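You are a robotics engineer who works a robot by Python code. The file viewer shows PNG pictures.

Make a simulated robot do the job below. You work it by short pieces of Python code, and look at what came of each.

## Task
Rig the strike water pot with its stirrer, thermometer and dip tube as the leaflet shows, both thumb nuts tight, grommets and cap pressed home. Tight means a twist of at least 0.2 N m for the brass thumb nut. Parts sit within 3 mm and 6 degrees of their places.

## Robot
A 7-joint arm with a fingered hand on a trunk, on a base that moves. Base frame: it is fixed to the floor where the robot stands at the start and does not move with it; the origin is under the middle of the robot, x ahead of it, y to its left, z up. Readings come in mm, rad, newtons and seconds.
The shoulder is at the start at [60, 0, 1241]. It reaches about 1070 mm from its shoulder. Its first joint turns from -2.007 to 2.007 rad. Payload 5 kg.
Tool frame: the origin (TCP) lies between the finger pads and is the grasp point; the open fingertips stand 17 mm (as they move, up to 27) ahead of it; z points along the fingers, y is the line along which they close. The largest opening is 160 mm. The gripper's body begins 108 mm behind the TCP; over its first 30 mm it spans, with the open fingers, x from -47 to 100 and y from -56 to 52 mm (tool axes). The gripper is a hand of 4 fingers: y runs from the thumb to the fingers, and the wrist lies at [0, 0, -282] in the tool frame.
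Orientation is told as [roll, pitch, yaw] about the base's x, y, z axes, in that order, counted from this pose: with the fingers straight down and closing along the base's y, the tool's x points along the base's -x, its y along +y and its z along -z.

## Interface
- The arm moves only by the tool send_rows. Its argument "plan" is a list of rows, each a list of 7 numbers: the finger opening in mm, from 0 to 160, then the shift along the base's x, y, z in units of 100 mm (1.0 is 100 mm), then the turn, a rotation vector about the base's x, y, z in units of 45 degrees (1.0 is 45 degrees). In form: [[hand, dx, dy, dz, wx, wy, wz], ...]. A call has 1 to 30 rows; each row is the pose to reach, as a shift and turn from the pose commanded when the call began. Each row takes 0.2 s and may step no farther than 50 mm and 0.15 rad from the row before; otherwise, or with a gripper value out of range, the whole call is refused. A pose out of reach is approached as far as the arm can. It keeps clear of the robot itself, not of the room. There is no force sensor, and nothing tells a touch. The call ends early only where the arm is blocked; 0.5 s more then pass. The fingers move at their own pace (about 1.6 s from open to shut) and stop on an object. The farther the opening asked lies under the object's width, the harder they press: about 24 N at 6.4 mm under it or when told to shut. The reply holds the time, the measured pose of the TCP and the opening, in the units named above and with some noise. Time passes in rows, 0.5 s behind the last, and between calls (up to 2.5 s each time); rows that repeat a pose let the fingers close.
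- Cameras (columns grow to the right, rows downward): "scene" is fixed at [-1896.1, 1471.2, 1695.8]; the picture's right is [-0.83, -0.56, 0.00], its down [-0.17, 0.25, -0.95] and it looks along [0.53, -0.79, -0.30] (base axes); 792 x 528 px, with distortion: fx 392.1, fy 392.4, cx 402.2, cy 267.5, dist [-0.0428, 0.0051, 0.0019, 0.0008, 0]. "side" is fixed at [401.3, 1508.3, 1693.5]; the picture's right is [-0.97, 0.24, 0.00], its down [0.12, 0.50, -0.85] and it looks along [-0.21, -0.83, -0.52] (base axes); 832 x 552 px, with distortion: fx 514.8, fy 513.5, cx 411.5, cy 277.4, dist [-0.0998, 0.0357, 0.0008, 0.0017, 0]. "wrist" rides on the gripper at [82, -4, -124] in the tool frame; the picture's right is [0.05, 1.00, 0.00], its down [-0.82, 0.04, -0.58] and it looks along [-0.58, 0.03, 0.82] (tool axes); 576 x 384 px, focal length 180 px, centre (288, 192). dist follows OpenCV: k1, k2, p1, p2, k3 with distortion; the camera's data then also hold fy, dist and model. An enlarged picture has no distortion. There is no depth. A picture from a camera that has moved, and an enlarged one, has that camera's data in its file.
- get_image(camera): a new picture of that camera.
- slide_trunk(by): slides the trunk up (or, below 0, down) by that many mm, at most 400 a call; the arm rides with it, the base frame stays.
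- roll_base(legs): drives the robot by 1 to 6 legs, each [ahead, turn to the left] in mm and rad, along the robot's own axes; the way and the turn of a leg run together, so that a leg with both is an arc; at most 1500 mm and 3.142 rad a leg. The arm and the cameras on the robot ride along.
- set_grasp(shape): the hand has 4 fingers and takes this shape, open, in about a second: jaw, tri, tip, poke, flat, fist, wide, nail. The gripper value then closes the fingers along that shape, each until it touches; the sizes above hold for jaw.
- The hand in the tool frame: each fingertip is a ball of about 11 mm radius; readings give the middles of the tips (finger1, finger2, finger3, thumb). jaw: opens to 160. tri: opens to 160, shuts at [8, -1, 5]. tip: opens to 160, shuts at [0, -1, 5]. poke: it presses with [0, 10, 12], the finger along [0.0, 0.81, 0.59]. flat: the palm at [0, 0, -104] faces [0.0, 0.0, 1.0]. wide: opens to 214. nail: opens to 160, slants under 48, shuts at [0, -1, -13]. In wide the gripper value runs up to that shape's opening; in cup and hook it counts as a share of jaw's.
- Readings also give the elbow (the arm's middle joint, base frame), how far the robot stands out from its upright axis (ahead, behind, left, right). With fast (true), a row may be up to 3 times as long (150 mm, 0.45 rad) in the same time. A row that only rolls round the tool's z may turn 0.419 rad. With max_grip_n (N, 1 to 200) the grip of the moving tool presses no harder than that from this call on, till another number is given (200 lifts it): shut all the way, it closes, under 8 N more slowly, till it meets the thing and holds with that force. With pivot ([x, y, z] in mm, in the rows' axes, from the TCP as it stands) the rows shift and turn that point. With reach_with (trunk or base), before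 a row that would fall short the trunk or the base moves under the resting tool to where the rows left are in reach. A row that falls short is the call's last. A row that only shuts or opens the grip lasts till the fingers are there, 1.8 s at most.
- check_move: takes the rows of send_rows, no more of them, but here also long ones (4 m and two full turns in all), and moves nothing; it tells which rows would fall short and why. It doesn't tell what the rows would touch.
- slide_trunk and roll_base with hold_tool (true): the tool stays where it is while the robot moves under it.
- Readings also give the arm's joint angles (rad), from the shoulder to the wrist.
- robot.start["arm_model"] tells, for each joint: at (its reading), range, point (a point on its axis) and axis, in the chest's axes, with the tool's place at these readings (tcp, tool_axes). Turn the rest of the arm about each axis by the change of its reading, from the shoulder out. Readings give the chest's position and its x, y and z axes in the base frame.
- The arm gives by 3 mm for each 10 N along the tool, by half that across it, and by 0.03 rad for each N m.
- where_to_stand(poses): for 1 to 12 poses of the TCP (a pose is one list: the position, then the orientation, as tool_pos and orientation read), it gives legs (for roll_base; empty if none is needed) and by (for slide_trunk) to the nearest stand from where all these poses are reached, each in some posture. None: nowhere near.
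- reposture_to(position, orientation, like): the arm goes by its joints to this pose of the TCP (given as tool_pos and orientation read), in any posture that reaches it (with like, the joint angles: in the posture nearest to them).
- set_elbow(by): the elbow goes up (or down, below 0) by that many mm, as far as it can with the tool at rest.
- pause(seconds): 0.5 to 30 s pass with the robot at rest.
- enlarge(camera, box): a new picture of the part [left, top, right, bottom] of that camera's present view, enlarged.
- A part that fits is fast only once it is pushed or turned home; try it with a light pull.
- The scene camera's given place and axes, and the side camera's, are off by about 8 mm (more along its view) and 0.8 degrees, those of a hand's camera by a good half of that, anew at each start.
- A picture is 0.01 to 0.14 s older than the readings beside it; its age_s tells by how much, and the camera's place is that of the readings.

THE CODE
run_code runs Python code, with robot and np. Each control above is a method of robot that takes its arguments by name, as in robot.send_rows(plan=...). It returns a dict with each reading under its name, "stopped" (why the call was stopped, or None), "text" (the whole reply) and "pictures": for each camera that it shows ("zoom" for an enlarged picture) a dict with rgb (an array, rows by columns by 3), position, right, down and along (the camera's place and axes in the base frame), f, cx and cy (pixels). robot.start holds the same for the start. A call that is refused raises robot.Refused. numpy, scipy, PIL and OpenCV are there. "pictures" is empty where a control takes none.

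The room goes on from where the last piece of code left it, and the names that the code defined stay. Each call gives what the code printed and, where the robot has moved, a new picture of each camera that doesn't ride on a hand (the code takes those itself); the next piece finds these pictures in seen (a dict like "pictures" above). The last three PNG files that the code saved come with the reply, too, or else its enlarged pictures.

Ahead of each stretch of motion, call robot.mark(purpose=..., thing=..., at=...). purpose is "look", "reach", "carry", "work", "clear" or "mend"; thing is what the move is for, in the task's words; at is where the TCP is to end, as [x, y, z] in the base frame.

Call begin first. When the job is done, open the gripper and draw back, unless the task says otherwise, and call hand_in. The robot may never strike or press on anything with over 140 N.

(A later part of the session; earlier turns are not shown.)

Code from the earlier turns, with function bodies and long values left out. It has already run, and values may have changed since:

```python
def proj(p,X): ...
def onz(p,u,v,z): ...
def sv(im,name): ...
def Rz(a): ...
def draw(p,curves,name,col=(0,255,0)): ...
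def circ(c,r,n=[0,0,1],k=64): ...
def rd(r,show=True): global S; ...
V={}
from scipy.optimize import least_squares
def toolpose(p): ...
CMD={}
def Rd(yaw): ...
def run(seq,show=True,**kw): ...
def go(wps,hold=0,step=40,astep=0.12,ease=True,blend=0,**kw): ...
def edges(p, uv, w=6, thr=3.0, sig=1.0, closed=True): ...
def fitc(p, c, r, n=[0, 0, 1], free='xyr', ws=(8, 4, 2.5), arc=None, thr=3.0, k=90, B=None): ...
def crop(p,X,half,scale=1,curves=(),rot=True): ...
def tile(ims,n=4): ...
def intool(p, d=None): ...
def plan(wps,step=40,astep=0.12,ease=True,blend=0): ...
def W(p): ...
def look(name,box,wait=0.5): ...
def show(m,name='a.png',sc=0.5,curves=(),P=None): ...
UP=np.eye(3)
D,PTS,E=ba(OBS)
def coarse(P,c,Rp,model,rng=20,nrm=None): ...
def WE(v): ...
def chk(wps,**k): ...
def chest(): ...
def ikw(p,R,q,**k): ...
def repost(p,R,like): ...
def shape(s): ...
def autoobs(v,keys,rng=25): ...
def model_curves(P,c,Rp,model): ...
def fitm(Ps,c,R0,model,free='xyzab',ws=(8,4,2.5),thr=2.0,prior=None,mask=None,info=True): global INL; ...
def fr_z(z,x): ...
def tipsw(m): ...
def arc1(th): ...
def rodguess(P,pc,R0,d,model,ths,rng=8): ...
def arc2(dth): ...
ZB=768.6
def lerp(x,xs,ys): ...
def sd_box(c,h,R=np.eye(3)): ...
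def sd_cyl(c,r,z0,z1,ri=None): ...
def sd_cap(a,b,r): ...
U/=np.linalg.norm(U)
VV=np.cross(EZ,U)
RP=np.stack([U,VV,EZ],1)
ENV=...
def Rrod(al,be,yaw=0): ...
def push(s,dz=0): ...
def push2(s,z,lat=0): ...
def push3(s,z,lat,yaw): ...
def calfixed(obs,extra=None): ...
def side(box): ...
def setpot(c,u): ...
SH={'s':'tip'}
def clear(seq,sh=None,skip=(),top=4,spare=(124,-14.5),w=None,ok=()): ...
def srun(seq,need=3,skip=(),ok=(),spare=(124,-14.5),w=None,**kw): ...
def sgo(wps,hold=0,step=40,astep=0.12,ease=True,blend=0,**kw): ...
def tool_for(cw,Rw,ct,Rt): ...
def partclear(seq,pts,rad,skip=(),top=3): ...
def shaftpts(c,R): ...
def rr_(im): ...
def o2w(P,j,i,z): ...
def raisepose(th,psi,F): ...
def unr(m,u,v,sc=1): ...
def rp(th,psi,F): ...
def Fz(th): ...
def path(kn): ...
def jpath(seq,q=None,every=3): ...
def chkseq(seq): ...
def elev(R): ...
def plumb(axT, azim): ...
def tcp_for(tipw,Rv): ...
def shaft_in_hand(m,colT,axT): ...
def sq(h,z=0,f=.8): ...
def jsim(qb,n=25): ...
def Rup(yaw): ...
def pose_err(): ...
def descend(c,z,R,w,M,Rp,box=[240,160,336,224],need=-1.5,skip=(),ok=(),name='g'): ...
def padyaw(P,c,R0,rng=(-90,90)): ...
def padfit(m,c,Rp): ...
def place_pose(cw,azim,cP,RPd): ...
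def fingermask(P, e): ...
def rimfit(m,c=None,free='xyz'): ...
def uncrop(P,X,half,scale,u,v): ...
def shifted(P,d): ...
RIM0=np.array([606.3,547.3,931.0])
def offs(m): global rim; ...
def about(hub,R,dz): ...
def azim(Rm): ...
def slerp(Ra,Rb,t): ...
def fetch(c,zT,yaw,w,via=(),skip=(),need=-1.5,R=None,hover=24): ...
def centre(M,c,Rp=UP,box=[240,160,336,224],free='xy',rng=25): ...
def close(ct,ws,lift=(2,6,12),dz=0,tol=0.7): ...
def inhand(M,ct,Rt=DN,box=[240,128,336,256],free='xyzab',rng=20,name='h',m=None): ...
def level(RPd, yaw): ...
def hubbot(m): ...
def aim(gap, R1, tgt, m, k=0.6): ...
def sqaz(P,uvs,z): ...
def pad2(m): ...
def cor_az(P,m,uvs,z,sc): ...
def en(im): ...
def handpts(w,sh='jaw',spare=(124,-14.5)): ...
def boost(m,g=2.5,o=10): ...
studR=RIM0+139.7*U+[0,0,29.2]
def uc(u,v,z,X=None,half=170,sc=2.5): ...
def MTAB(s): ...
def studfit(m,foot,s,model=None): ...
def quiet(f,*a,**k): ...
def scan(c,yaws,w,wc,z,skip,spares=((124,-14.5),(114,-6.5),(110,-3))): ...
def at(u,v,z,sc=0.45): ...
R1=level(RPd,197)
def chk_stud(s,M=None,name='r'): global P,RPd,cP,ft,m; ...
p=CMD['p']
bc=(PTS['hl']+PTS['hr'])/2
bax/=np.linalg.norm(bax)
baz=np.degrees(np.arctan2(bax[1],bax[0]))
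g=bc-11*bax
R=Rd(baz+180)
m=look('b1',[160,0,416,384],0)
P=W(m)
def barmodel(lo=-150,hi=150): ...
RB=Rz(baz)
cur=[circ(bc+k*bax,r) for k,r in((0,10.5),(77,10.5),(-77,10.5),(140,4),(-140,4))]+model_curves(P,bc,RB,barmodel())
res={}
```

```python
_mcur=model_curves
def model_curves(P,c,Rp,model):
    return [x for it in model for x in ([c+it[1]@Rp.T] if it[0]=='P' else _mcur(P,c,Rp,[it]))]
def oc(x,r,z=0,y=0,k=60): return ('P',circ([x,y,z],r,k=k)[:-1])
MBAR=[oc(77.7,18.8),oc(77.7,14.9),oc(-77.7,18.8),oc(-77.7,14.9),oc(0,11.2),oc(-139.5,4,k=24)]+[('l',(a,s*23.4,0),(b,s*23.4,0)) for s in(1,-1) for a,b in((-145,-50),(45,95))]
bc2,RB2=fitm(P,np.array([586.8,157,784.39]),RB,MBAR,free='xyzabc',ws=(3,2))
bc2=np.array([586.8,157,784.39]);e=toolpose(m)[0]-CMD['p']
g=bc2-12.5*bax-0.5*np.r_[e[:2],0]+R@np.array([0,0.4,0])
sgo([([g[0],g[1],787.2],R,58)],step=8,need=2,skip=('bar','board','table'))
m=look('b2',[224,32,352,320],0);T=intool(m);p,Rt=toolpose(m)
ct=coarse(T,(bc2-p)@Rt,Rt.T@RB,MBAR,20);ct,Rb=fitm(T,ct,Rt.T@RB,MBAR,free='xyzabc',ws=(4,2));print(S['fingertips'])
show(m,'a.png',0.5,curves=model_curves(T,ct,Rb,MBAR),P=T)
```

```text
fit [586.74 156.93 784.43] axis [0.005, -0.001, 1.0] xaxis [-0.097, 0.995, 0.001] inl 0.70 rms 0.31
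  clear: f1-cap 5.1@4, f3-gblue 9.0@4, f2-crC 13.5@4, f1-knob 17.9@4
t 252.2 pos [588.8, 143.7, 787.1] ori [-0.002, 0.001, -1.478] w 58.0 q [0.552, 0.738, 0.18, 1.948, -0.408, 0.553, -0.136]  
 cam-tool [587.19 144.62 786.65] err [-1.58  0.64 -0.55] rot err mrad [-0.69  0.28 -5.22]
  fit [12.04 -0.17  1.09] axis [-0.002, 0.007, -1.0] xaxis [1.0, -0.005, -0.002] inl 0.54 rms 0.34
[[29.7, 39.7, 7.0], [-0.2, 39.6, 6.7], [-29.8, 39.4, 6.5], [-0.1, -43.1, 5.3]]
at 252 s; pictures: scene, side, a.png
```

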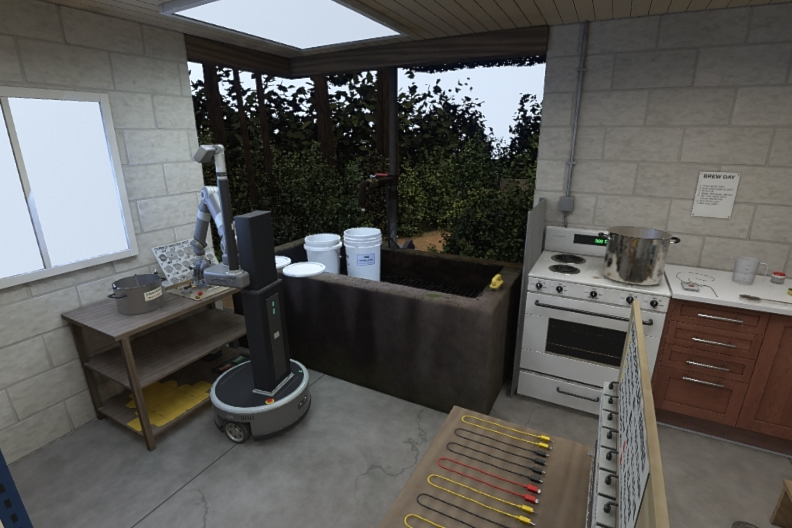

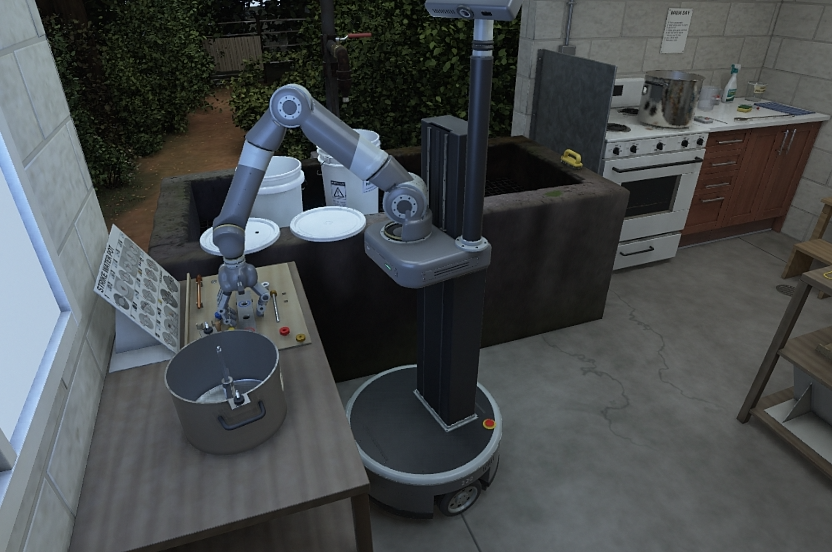

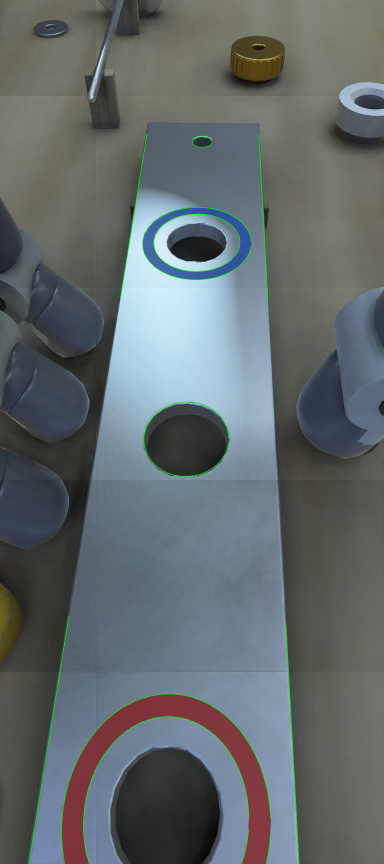

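```python
p=CMD['p']+R@np.array([0,0.7,0])+[0,0,0.5]
r=run([(p,R,w) for w in (50,38)],show=False,max_grip_n=24);print(r['fingertips'],r['width'])
robot.mark(purpose='carry',thing='bridge bar',at=[610,536,946])
r=run([(p+[0,0,h],R,38) for h in (3,9,20,35)]);print(r['fingertips'],r['width'])
m=look('b3',[224,0,352,320],0);T=intool(m)
cB=coarse(T,ct,Rb,MBAR,20);cB,RBd=fitm(T,cB,Rb,MBAR,free='xyzabc',ws=(8,4,2))
show(m,'a.png',0.5,curves=model_curves(T,cB,RBd,MBAR),P=T)
sv(np.asarray(side([190,260,310,340])['rgb']),'b.png')
```

```text
[[29.3, 31.0, 5.9], [-0.5, 32.0, 7.1], [-29.7, 34.0, 5.9], [-0.3, -32.4, 4.1]] 42.7
t 255.0 pos [587.4, 142.1, 822.7] ori [0.0, -0.001, -1.478] w 42.9 q [0.59, 0.665, 0.223, 1.965, -0.435, 0.625, -0.152]  
 cam-tool [586.85 144.22 820.65] err [-2.62  0.18 -2.05] rot err mrad [-1.5  -2.15 -4.55]
[[30.7, 32.5, 6.4], [-0.5, 32.0, 7.1], [-30.3, 31.9, 5.7], [-0.3, -32.4, 4.1]] 42.9
  fit [11.37 -0.37  1.04] axis [0.013, 0.015, -1.0] xaxis [1.0, -0.003, 0.013] inl 0.65 rms 0.34
at 255 s; pictures: scene, side, a.png, b.png
```

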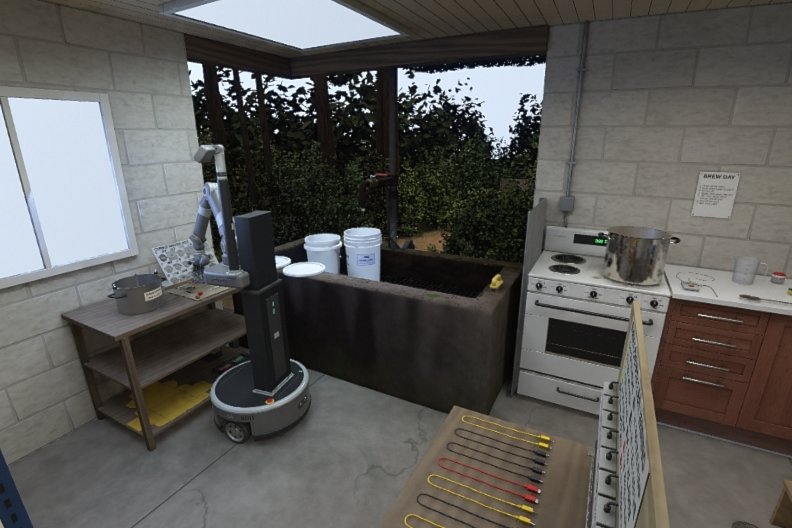

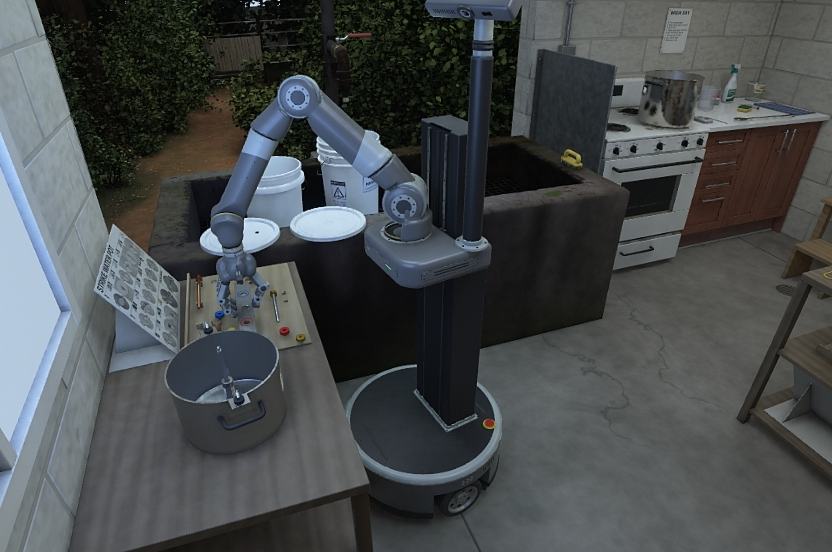

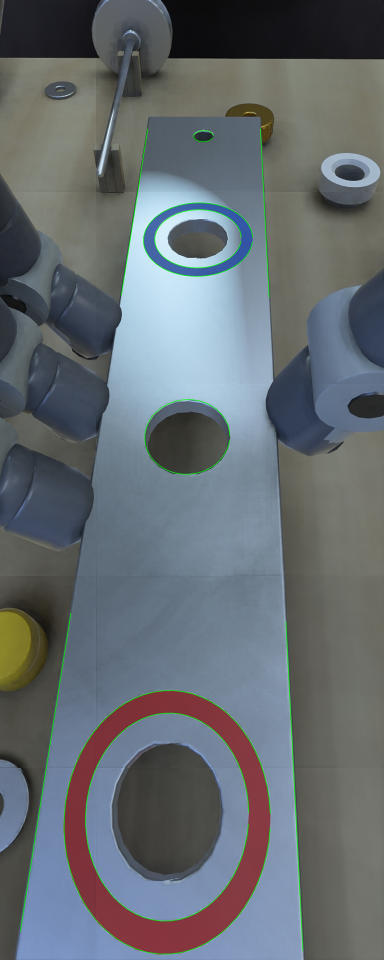

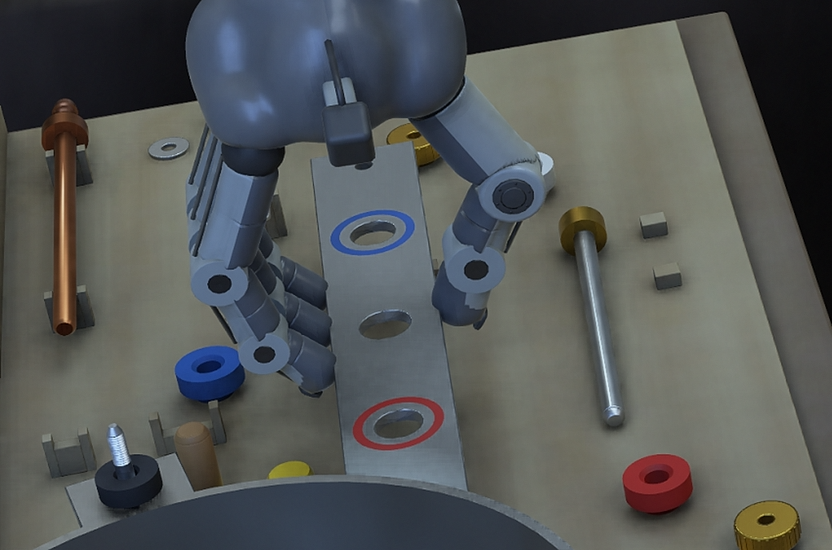

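```python
P6=W(V['n6']);rim6=np.array([605.75,546.61,931.36])
f6,_=fitm(P6,coarse(P6,rim6+139.7*U,RP,[('s',1,24,3.0),('c',0,3,(-70,70)),('l',(14.6,-18,0),(14.6,18,0))],12),RP,[('s',1,24,3.0),('l',(14.6,-18,0),(14.6,18,0)),('l',(-8,19.75,0),(12,19.75,0)),('l',(-8,-19.75,0),(12,-19.75,0))],free='xy',ws=(3,2))
dv=f6-rim6;PAZ=np.degrees(np.arctan2(dv[1],dv[0]))+180;print(np.linalg.norm(dv[:2]),PAZ)
ENV.pop('bar',None)
PAZ=float(np.clip(PAZ,107.2,107.9))
def barpose(zb,c=None,az=None):
    c=RIM0 if c is None else c
    return tool_for(np.r_[c[:2],zb+6],Rz(PAZ if az is None else az),cB,RBd)
pa,R1=barpose(986)
seq=plan([(CMD['p']+[0,0,120],None,None),([585,230,1015],None,None),(pa+[0,-60,22],R1,None),(pa+[0,0,14],R1,None),(pa,R1,None)],step=[36,40,42,30,12],blend=35)
bp=np.array([cB+RBd@[x,y,-3] for x in np.arange(-154,155,7) for y in(-21,-10,0,10,21)]);bp=bp[np.linalg.norm((bp-cB)[:,:2],axis=1)>9]
if partclear(seq,bp,3.5)>2: srun(seq,need=8)
m=look('b4',[32,0,544,320],0);P=W(m);T=intool(m);rim=rimfit(m,RIM0)
cB,RBd=fitm(T,cB,RBd,MBAR,free='xyzabc',ws=(4,2));p,Rt=toolpose(m)
print('bar centre - rim',p+Rt@cB-rim,'az',azim(Rt@RBd),'pitch',(Rt@RBd)[2,0])
show(m,'a.png',0.45)
sv(np.asarray(side([200,365,270,425])['rgb']),'b.png')
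```

```text
fit [647.72 412.76 931.36] axis [0.0, 0.0, 1.0]   inl 0.54 rms 0.42
140.27476304967675 107.41098909925222
  part clear: shaft 6.7@16, studR 25.0@16, studL 25.0@16
  clear: f2-shaft 15.3@16, th-shaft 15.6@16, f1-shaft 18.5@16, f3-shaft 33.7@16
t 258.7 pos [609.5, 537.4, 992.8] ori [0.016, 0.013, -1.269] w 42.9 q [0.005, 0.63, 0.428, 1.51, -0.616, 1.227, 0.12]  
 cam-tool [608.37 538.5  991.6 ] err [-1.65  1.97 -1.3 ] rot err mrad [ 0.31  1.02 -0.22]
  rim [605.32 547.84 930.39] n 299 sd [0.02 0.03 0.04]
  fit [11.29 -0.33  1.08] axis [0.016, 0.022, -1.0] xaxis [1.0, -0.002, 0.016] inl 0.49 rms 0.35
bar centre - rim [-0.6   1.37 60.28] az 107.32781048060421 pitch -0.0024737261848971842
at 259 s; pictures: scene, side, a.png, b.png
```

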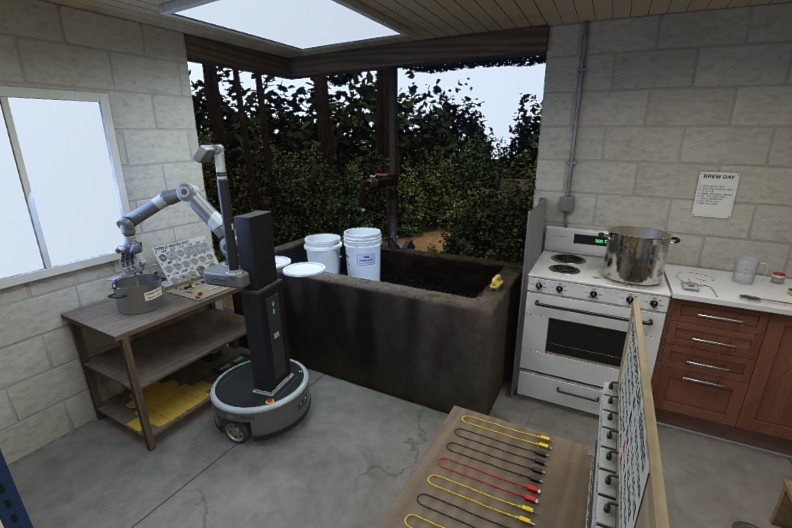

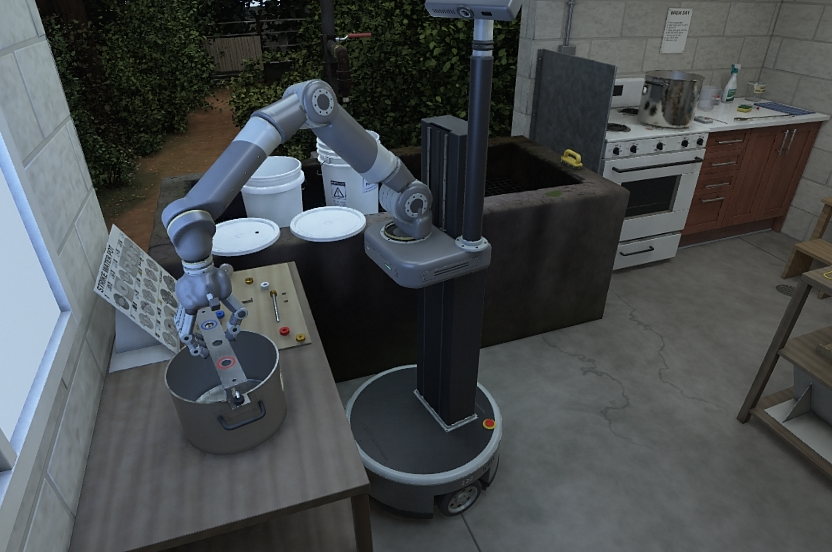

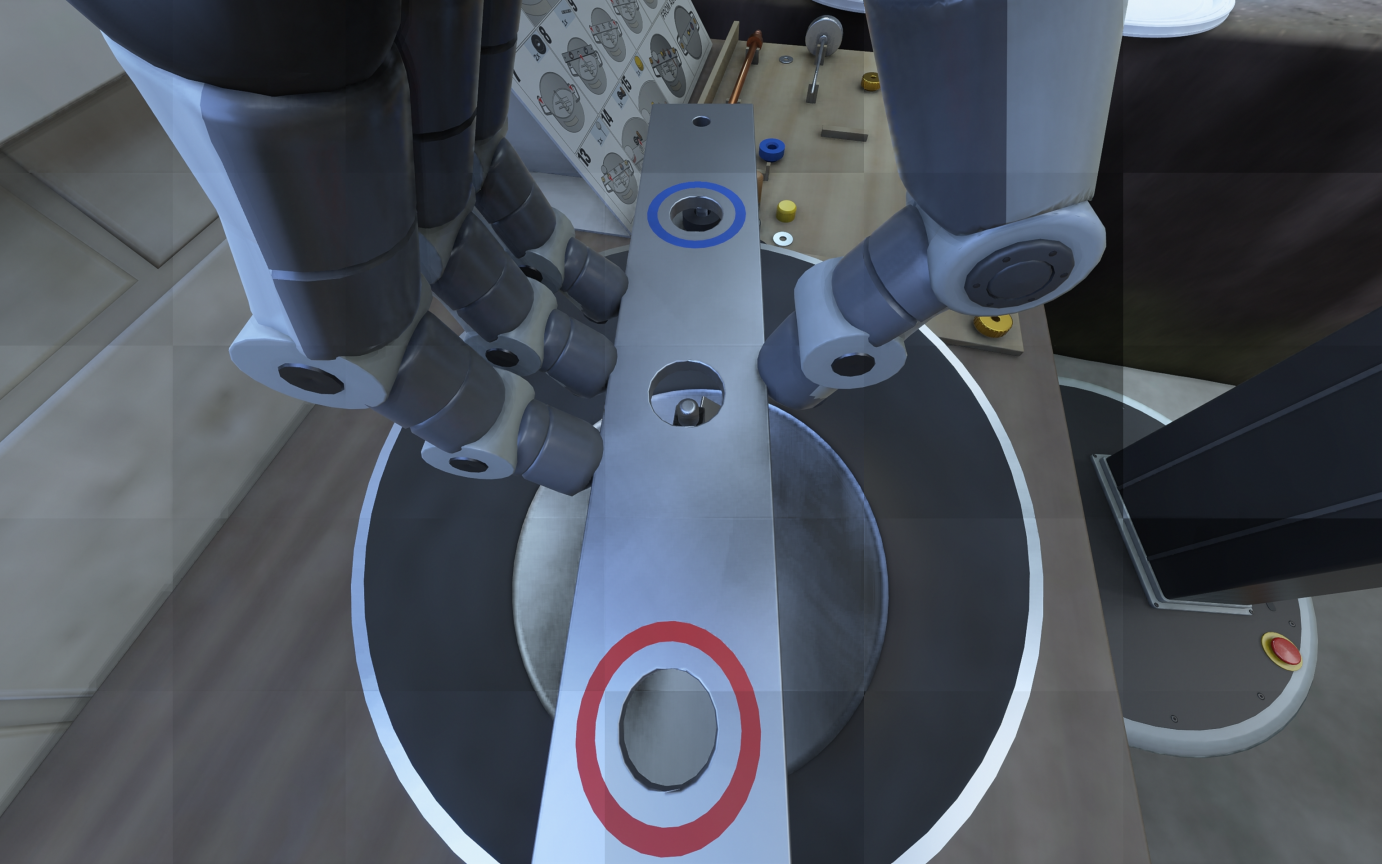

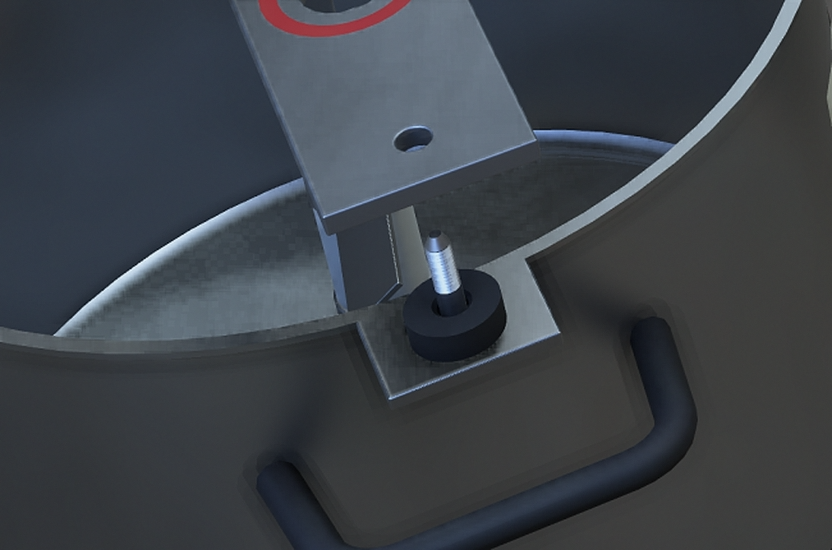

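```python
Ps=side([200,365,270,425])
tL=onz(Ps,436.5,234.5,960.2);hL=onz(Ps,413.5,139.5,(p+Rt@(cB+RBd@[139.5,0,0]))[2]+0.6);print('left: hole - stud',(hL-tL)@RP,tL)
Ur=np.array([np.cos(np.radians(PAZ-180)),np.sin(np.radians(PAZ-180)),0]);sR=rim+139.9*Ur
sv(crop(W(boost(m,2)),sR+[0,0,12],70,6,curves=model_curves(P,sR,RP,[('s',8,24,3.0),('c',8,10.95,'all')])),'a.png')
sv(crop(P,rim+[0,0,48],100,4,curves=model_curves(P,rim,RP,[('c',48,2.3,'all')])),'b.png')
```

```text
left: hole - stud [-1.89 -0.01 30.72] [565.88 680.53 960.2 ]
at 259 s; pictures: a.png, b.png
```

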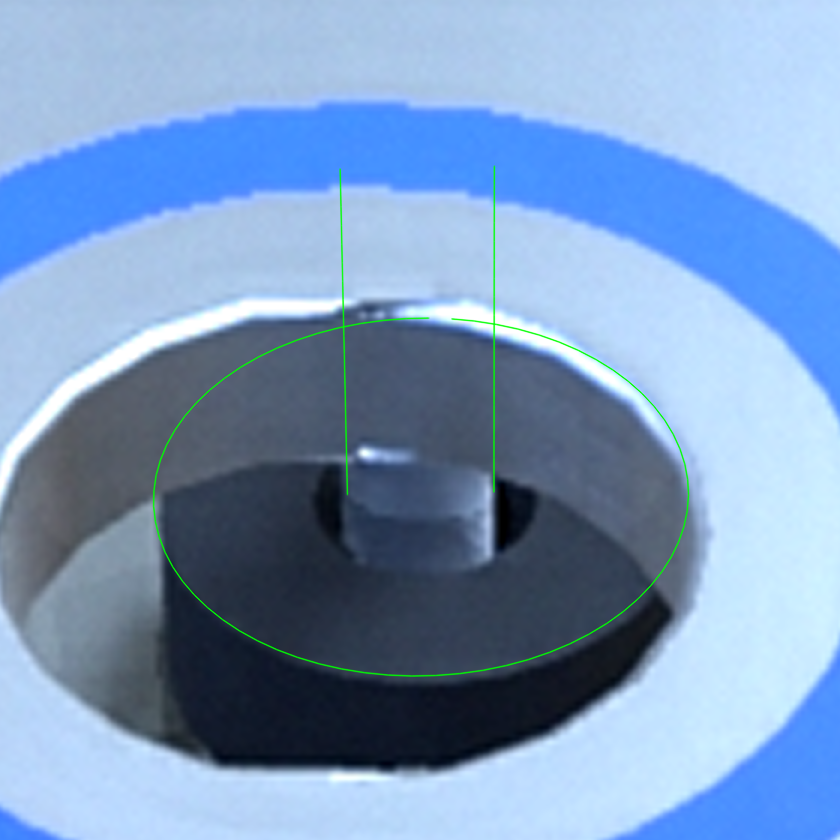

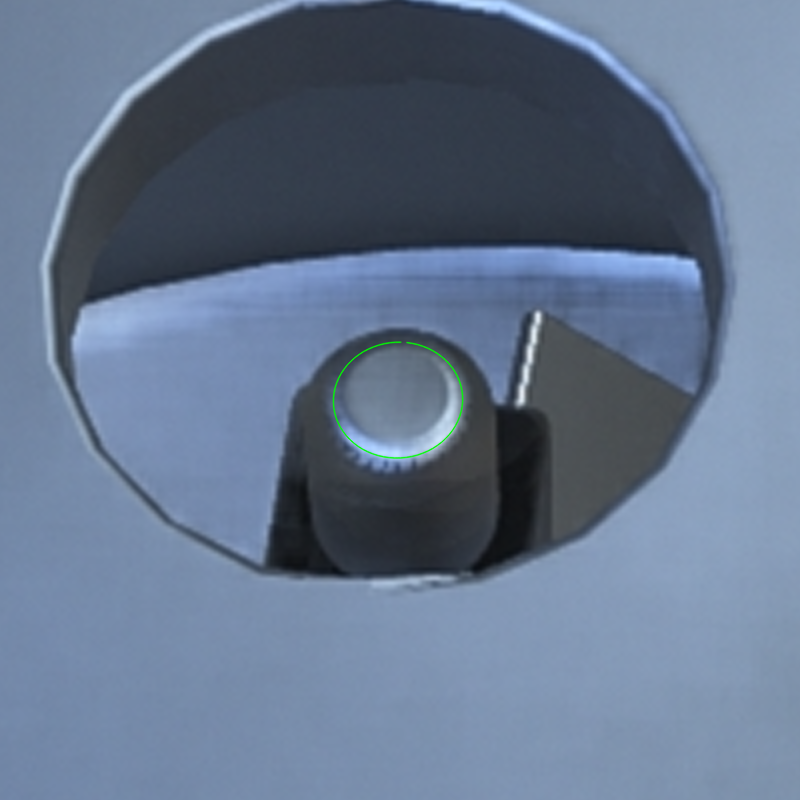

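```python
def chk_bar(name):
    global m,P,T,rim,cB,RBd,p,Rt
    m=look(name,[32,0,544,320],0);P=W(m);T=intool(m);rim=rimfit(m,rim)
    cB,RBd=fitm(T,cB,RBd,MBAR,free='xyzabc',ws=(4,2));p,Rt=toolpose(m);d=p+Rt@cB-rim
    print('bar centre - rim',d,'in pot axes',d@RP,'az',azim(Rt@RBd),'pitch',(Rt@RBd)[2,0]);return d
go([(CMD['p']+[0,0,-21.8],None,None)],step=8)
d=chk_bar('b5')
show(m,'a.png',0.3)
Ps=side([205,370,265,420]);sv(draw(Ps,[tL],None),'b.png')
```

```text
t 260.1 pos [608.4, 535.9, 971.6] ori [0.017, 0.015, -1.269] w 42.9 q [0.003, 0.653, 0.421, 1.532, -0.611, 1.175, 0.147]  
 cam-tool [608.2  536.77 969.23] err [-1.82  0.24 -1.88] rot err mrad [ 0.27  0.24 -1.1 ]
  rim [607.22 549.57 931.64] n 150 sd [0.07 0.07 0.05]
  fit [11.28 -0.33  1.09] axis [0.016, 0.024, -1.0] xaxis [1.0, -0.001, 0.016] inl 0.52 rms 0.38
bar centre - rim [-2.66 -2.1  36.64] in pot axes [ 1.21 -3.16 36.64] az 107.26869906758247 pitch -0.0029783369515322252
at 260 s; pictures: scene, side, a.png, b.png
```

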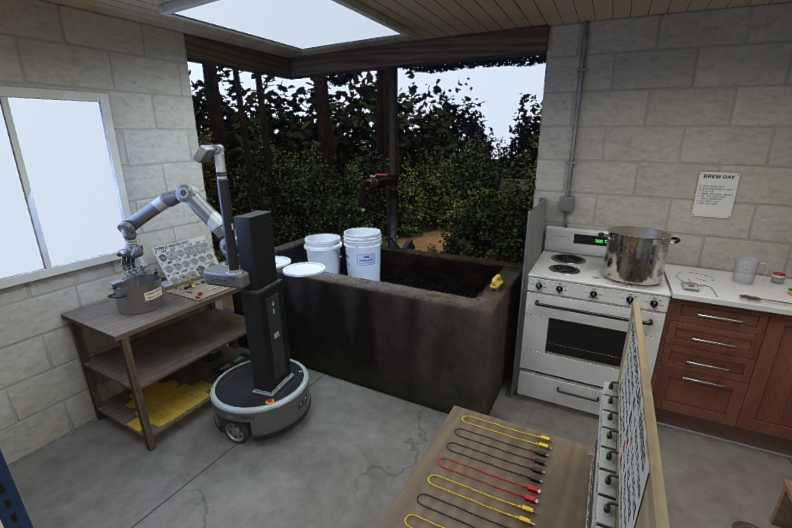

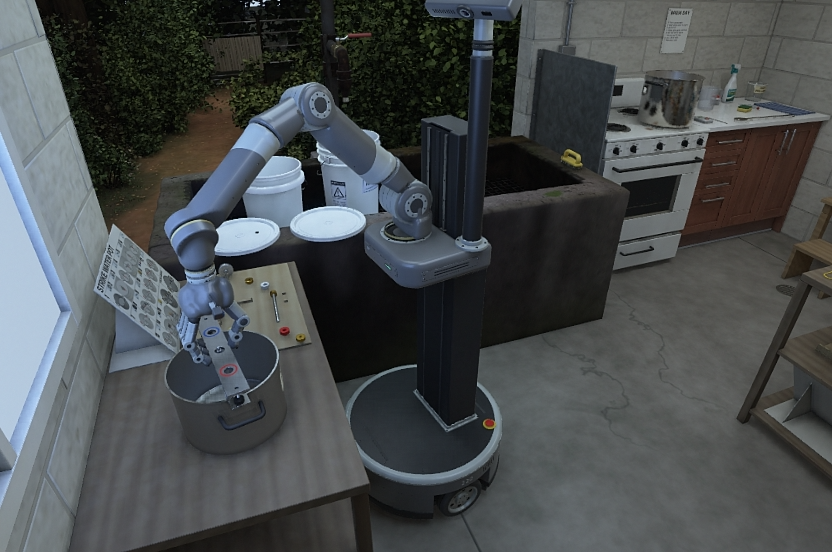

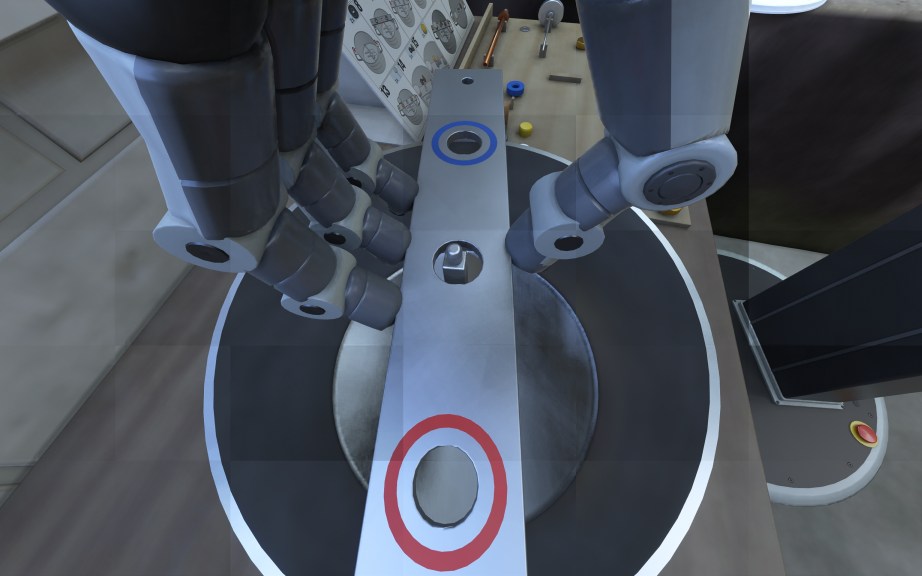

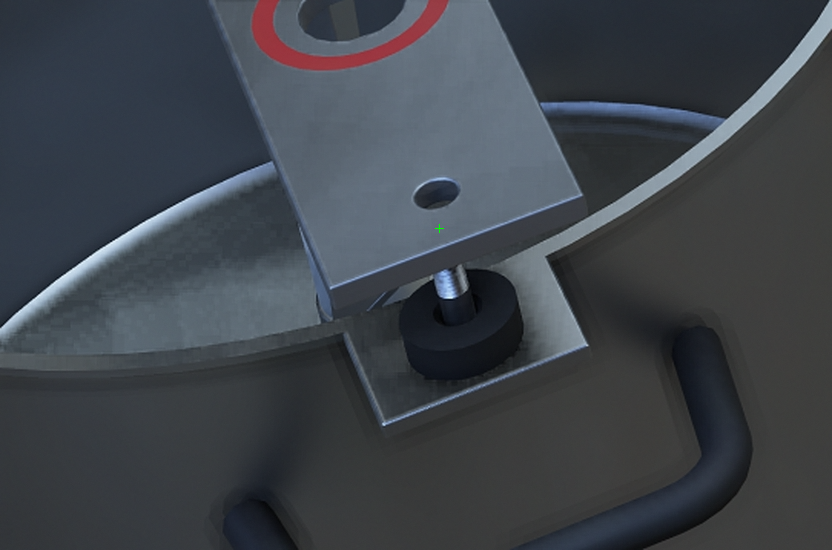

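```python
def rimfit2(m,c,half=2.0):
    P=W(m);best=None
    for dx,dy in [(0,0),(half,0),(-half,0),(0,half),(0,-half)]:
        x=np.array(c,float)+[dx,dy,0]
        for w in(6,3,2):
            Es=[]
            for r_ in(123.7,127.7):
                C=circ([0,0,0],r_,k=720)[:-1];X=x+C;vis=(X-P['position'])@P['along']>30
                e,nn,ok=edges(P,proj(P,X),w,8);ok&=vis;Es.append((C[ok],e[ok],nn[ok]))
            s=least_squares(lambda v:np.concatenate([((proj(P,v+C)-e)*nn).sum(1) for C,e,nn in Es]),x,loss='cauchy',f_scale=0.6);x=s.x
        n=(np.abs(s.fun)<1).sum()
        if best is None or n>best[0]: best=(n,x)
    print('  rim',best[1],'n',best[0]);return best[1]
r2=rimfit2(m,[605.6,547.3,930.6]);print((p+Rt@cB-r2)@RP)
hL=onz(Ps,437,193,(p+Rt@(cB+RBd@[139.5,0,0]))[2]+0.4);print('left: hole - stud',(hL-tL)@RP)
show(m,'a.png',0.45,curves=[circ(r2,123.7,k=200),circ(r2,127.7,k=200)],P=P)
sv(crop(P,r2+[0,0,42],110,3.6,curves=model_curves(P,r2,RP,[('c',48,2.3,'all')])),'b.png')
```

```text
rim [606.15 547.01 929.13] n 310
[-0.92 -1.38 39.14]
left: hole - stud [ 0.34 -1.15  8.06]
at 260 s; pictures: a.png, b.png
```

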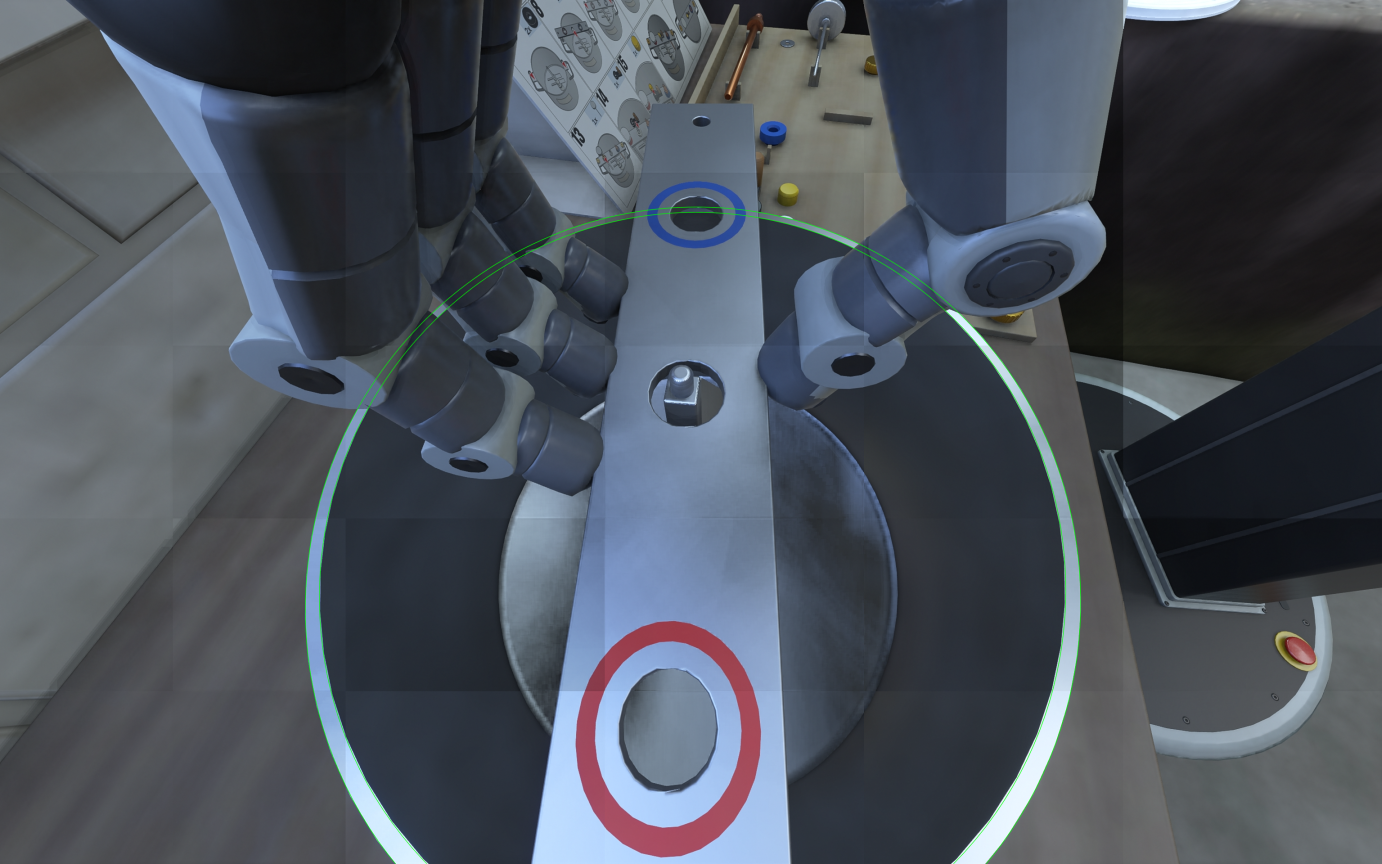

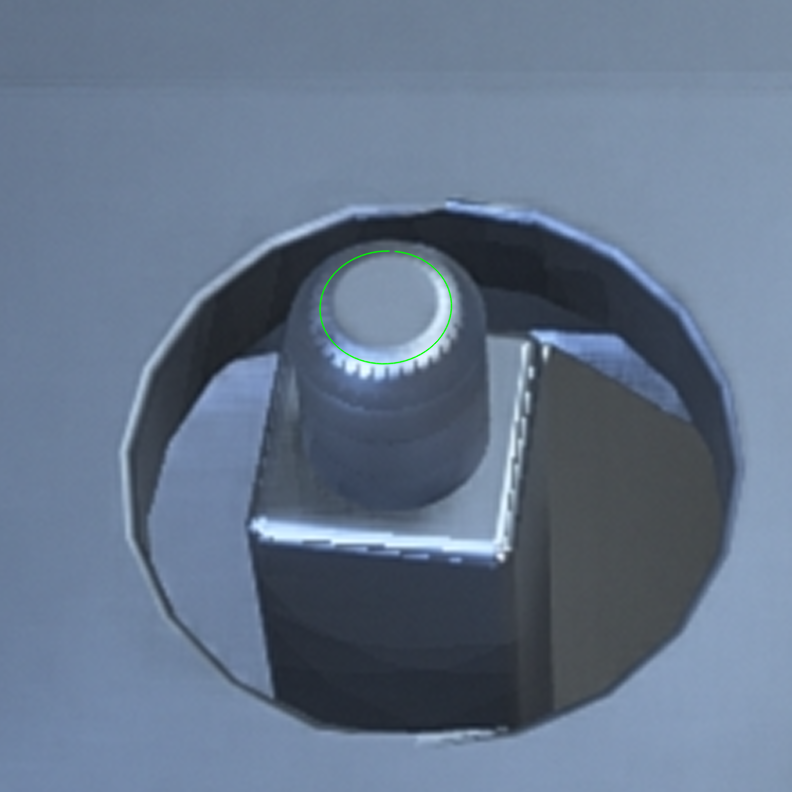

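```python
rimfit=lambda m,c=None,free=None: rimfit2(m,RIM0 if c is None else c)
rim=r2
p0=CMD['p']+0.9*U+1.2*VV;R1=Rz(0.1)@CMD['R']
run([(p0-[0,0,h],R1,38) for h in (1,3,5,7,9,11.5)])
d=chk_bar('b6')
sv(tile([crop(T,cB+RBd@[-139.5,0,0],60,5),crop(T,cB,100,3)],2),'a.png')
Ps=side([205,370,265,420]);sv(draw(Ps,[tL],None),'b.png')
```

```text
t 261.6 pos [608.8, 536.8, 960.3] ori [0.017, 0.015, -1.269] w 42.9 q [0.0, 0.668, 0.414, 1.538, -0.609, 1.147, 0.159]  
 cam-tool [610.47 537.08 958.29] err [-0.96  1.06 -1.32] rot err mrad [ 1.55 -1.61 -0.99]
  rim [607.21 547.75 930.45] n 284
  fit [11.28 -0.43  1.05] axis [0.013, 0.002, -1.0] xaxis [1.0, -0.003, 0.013] inl 0.51 rms 0.44
bar centre - rim [-0.5  -0.   26.93] in pot axes [-0.15 -0.48 26.93] az 107.4584253295124 pitch 5.618635151772619e-05
at 262 s; pictures: scene, side, a.png, b.png
```

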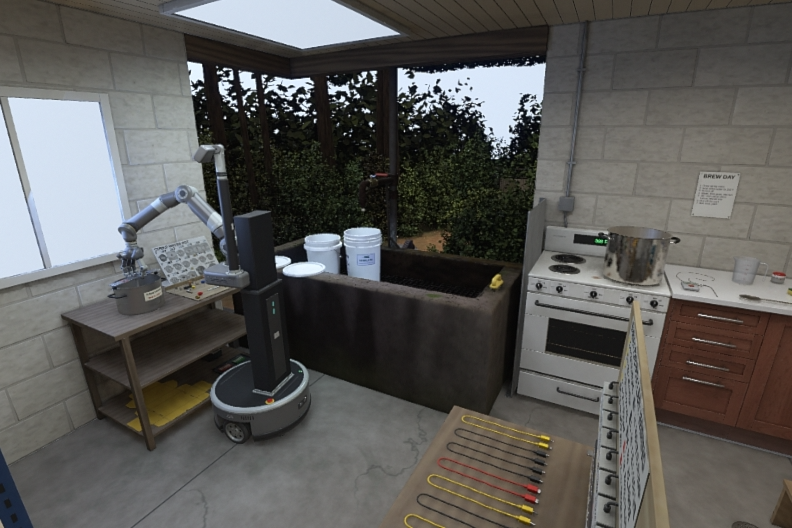

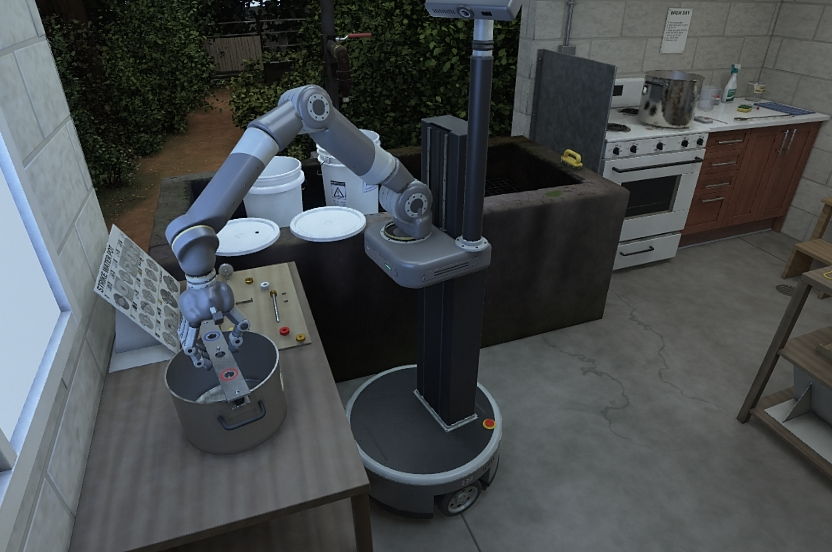

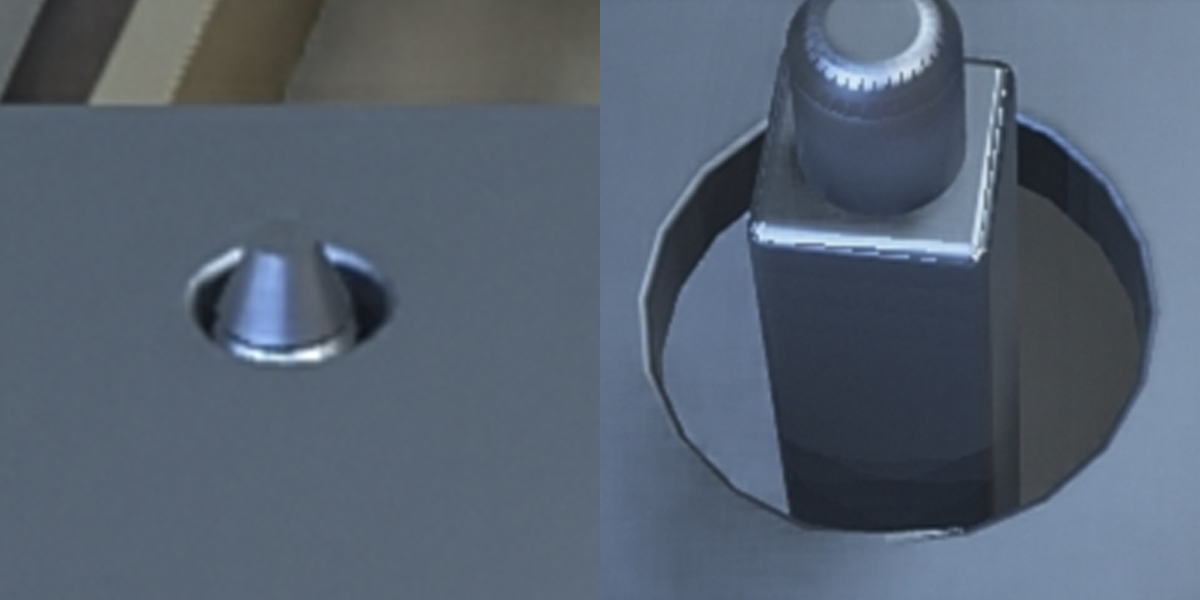

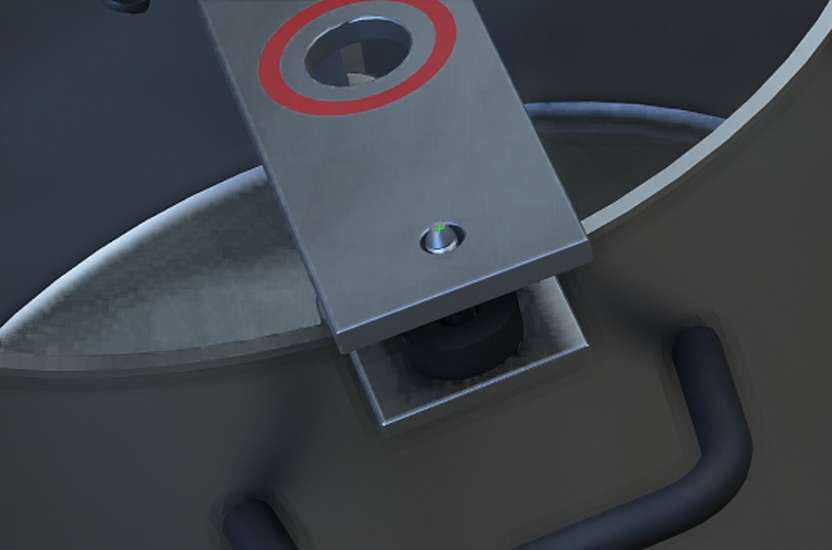

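```python
p0=CMD['p']+0.3*VV
run([(p0-[0,0,h],R1,38) for h in (3,6.5,10,12.7)],show=False)
robot.mark(purpose='clear',thing='bridge bar',at=[610,520,1012])
p0=CMD['p'];run([(p0,R1,62)],show=False)
d=chk_bar('b7')
ENV['bar']=sd_box(RIM0+[0,0,11],[154,23.5,3],RP)
Pb=W(V['b4'])
a,b=onz(Pb,*unr(V['b4'],822,130,0.45),778.3),onz(Pb,*unr(V['b4'],867,135,0.45),778.3);print(a,b,(a-bc2)@RB,(b-bc2)@RB)
for s in(1,-1): ENV['sup%d'%s]=sd_box(bc2*[1,1,0]+s*93*bax+[0,0,773.5],[5,27,5],RB)
scan(PTS['washL'],range(90,450,15),30,12,ZB-0.5,('board','table'),spares=((124,-14.5),(107,-2)))
Ps=side([205,370,265,420]);sv(draw(Ps,[tL],None),'b.png')
```

```text
rim [607.3 545.9 931.5] n 342
  fit [11.28 -0.54  1.64] axis [0.02, 0.014, -1.0] xaxis [1.0, -0.003, 0.02] inl 0.39 rms 0.40
bar centre - rim [ 0.97 -0.34 15.45] in pot axes [ 0.61  0.83 15.45] az 107.45617328822276 pitch -0.006081126880759774
[620.88  55.97 778.3 ] [568.97  50.43 778.3 ] [-103.88  -24.05   -6.09] [-104.32   28.15   -6.09]
90 clear: th-crank -18.9@0, f2-sup1 -5.9@0 | clear: th-crank -12.7@0, f2-sup1 -5.3@0
105 clear: th-crank -13.4@0, f3-sup1 -7.2@0 | clear: th-crank -10.1@0, f1-cap -7.5@2
120 clear: f3-sup1 -15.8@1, f1-cap -8.6@2 | clear: f1-cap -15.9@3, f3-sup1 -15.1@0
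135 clear: f1-cap -15.9@3, th-crD -9.5@0 | clear: f1-cap -17.4@2, f3-sup1 -14.6@2
150 clear: f1-cap -14.3@2, th-crD -0.7@0 | clear: f1-cap -14.2@0, f3-sup1 -6.0@2
165 clear: f2-cap -6.8@0, f1-cap -6.1@0 | clear: f2-cap -6.8@0, f1-crank -6.7@2
180 clear: f2-cap -15.8@1, f1-crank -11.8@2 | clear: f2-cap -15.3@0, f1-crank -12.4@2
195 clear: f1-crank -20.5@0, f1-knob -17.5@1 | clear: f1-crank -18.9@0, f1-knob -18.3@0
210 clear: f1-crank -18.5@2, f2-cap -8.2@0 | clear: f1-crank -19.6@2, f1-knob -8.6@0
225 clear: f1-crank -16.9@2, f3-cap -13.1@2 | clear: f1-crank -17.4@1, f2-knob -13.2@0
240 clear: f2-crank -16.3@0, f3-cap -15.9@3 | clear: f3-cap -17.4@2, th-sup1 -13.5@0
255 clear: f2-crank -19.6@0, th-sup1 -14.5@0 | clear: f3-cap -15.9@3, f2-crank -15.3@0
270 clear: f2-crank -20.3@0, f3-crank -19.4@0 | clear: f3-knob -18.3@0, f2-crank -16.5@0
285 clear: f3-crank -19.8@1, f2-crank -12.1@0 | clear: f3-crank -18.8@0, f2-crank -11.5@0
300 clear: f3-crank -19.1@2, f2-crD -7.3@0 | clear: f3-crank -19.7@1, f2-crD -4.6@0
315 clear: f3-crank -17.9@2, f2-crD -10.6@0 | clear: f3-crank -19.4@1, f2-crD -6.9@0
330 clear: f3-crank -14.1@2, f3-crD -8.6@0 | clear: f3-crank -19.2@2, f3-crD -4.1@0
345 clear: f3-crD -12.5@0, th-cap -8.4@0 | clear: f3-crD -13.3@0, f3-crank -12.4@2
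360 clear: th-cap -17.2@0, f3-crD -8.3@1 | clear: th-cap -13.9@0, f1-sup1 -10.7@2
375 clear: th-cap -17.9@0, f1-sup1 -9.8@2 | clear: th-cap -14.5@0, f1-sup1 -14.5@2
390 clear: f1-sup1 -14.2@2, th-cap -9.9@0 | clear: f1-sup1 -15.3@0, th-cap -9.4@0
405 clear: th-knob -15.3@0, f1-sup1 -12.1@0 | clear: th-knob -15.7@0, f1-sup1 -9.7@0
420 clear: th-knob -15.4@0, th-crank -13.5@0 | clear: th-knob -15.8@0, f2-sup1 -12.7@0
435 clear: th-crank -17.3@0, f2-sup1 -14.7@0 | clear: f2-sup1 -12.7@0, th-crank -11.4@0
at 264 s; pictures: scene, side, b.png
```

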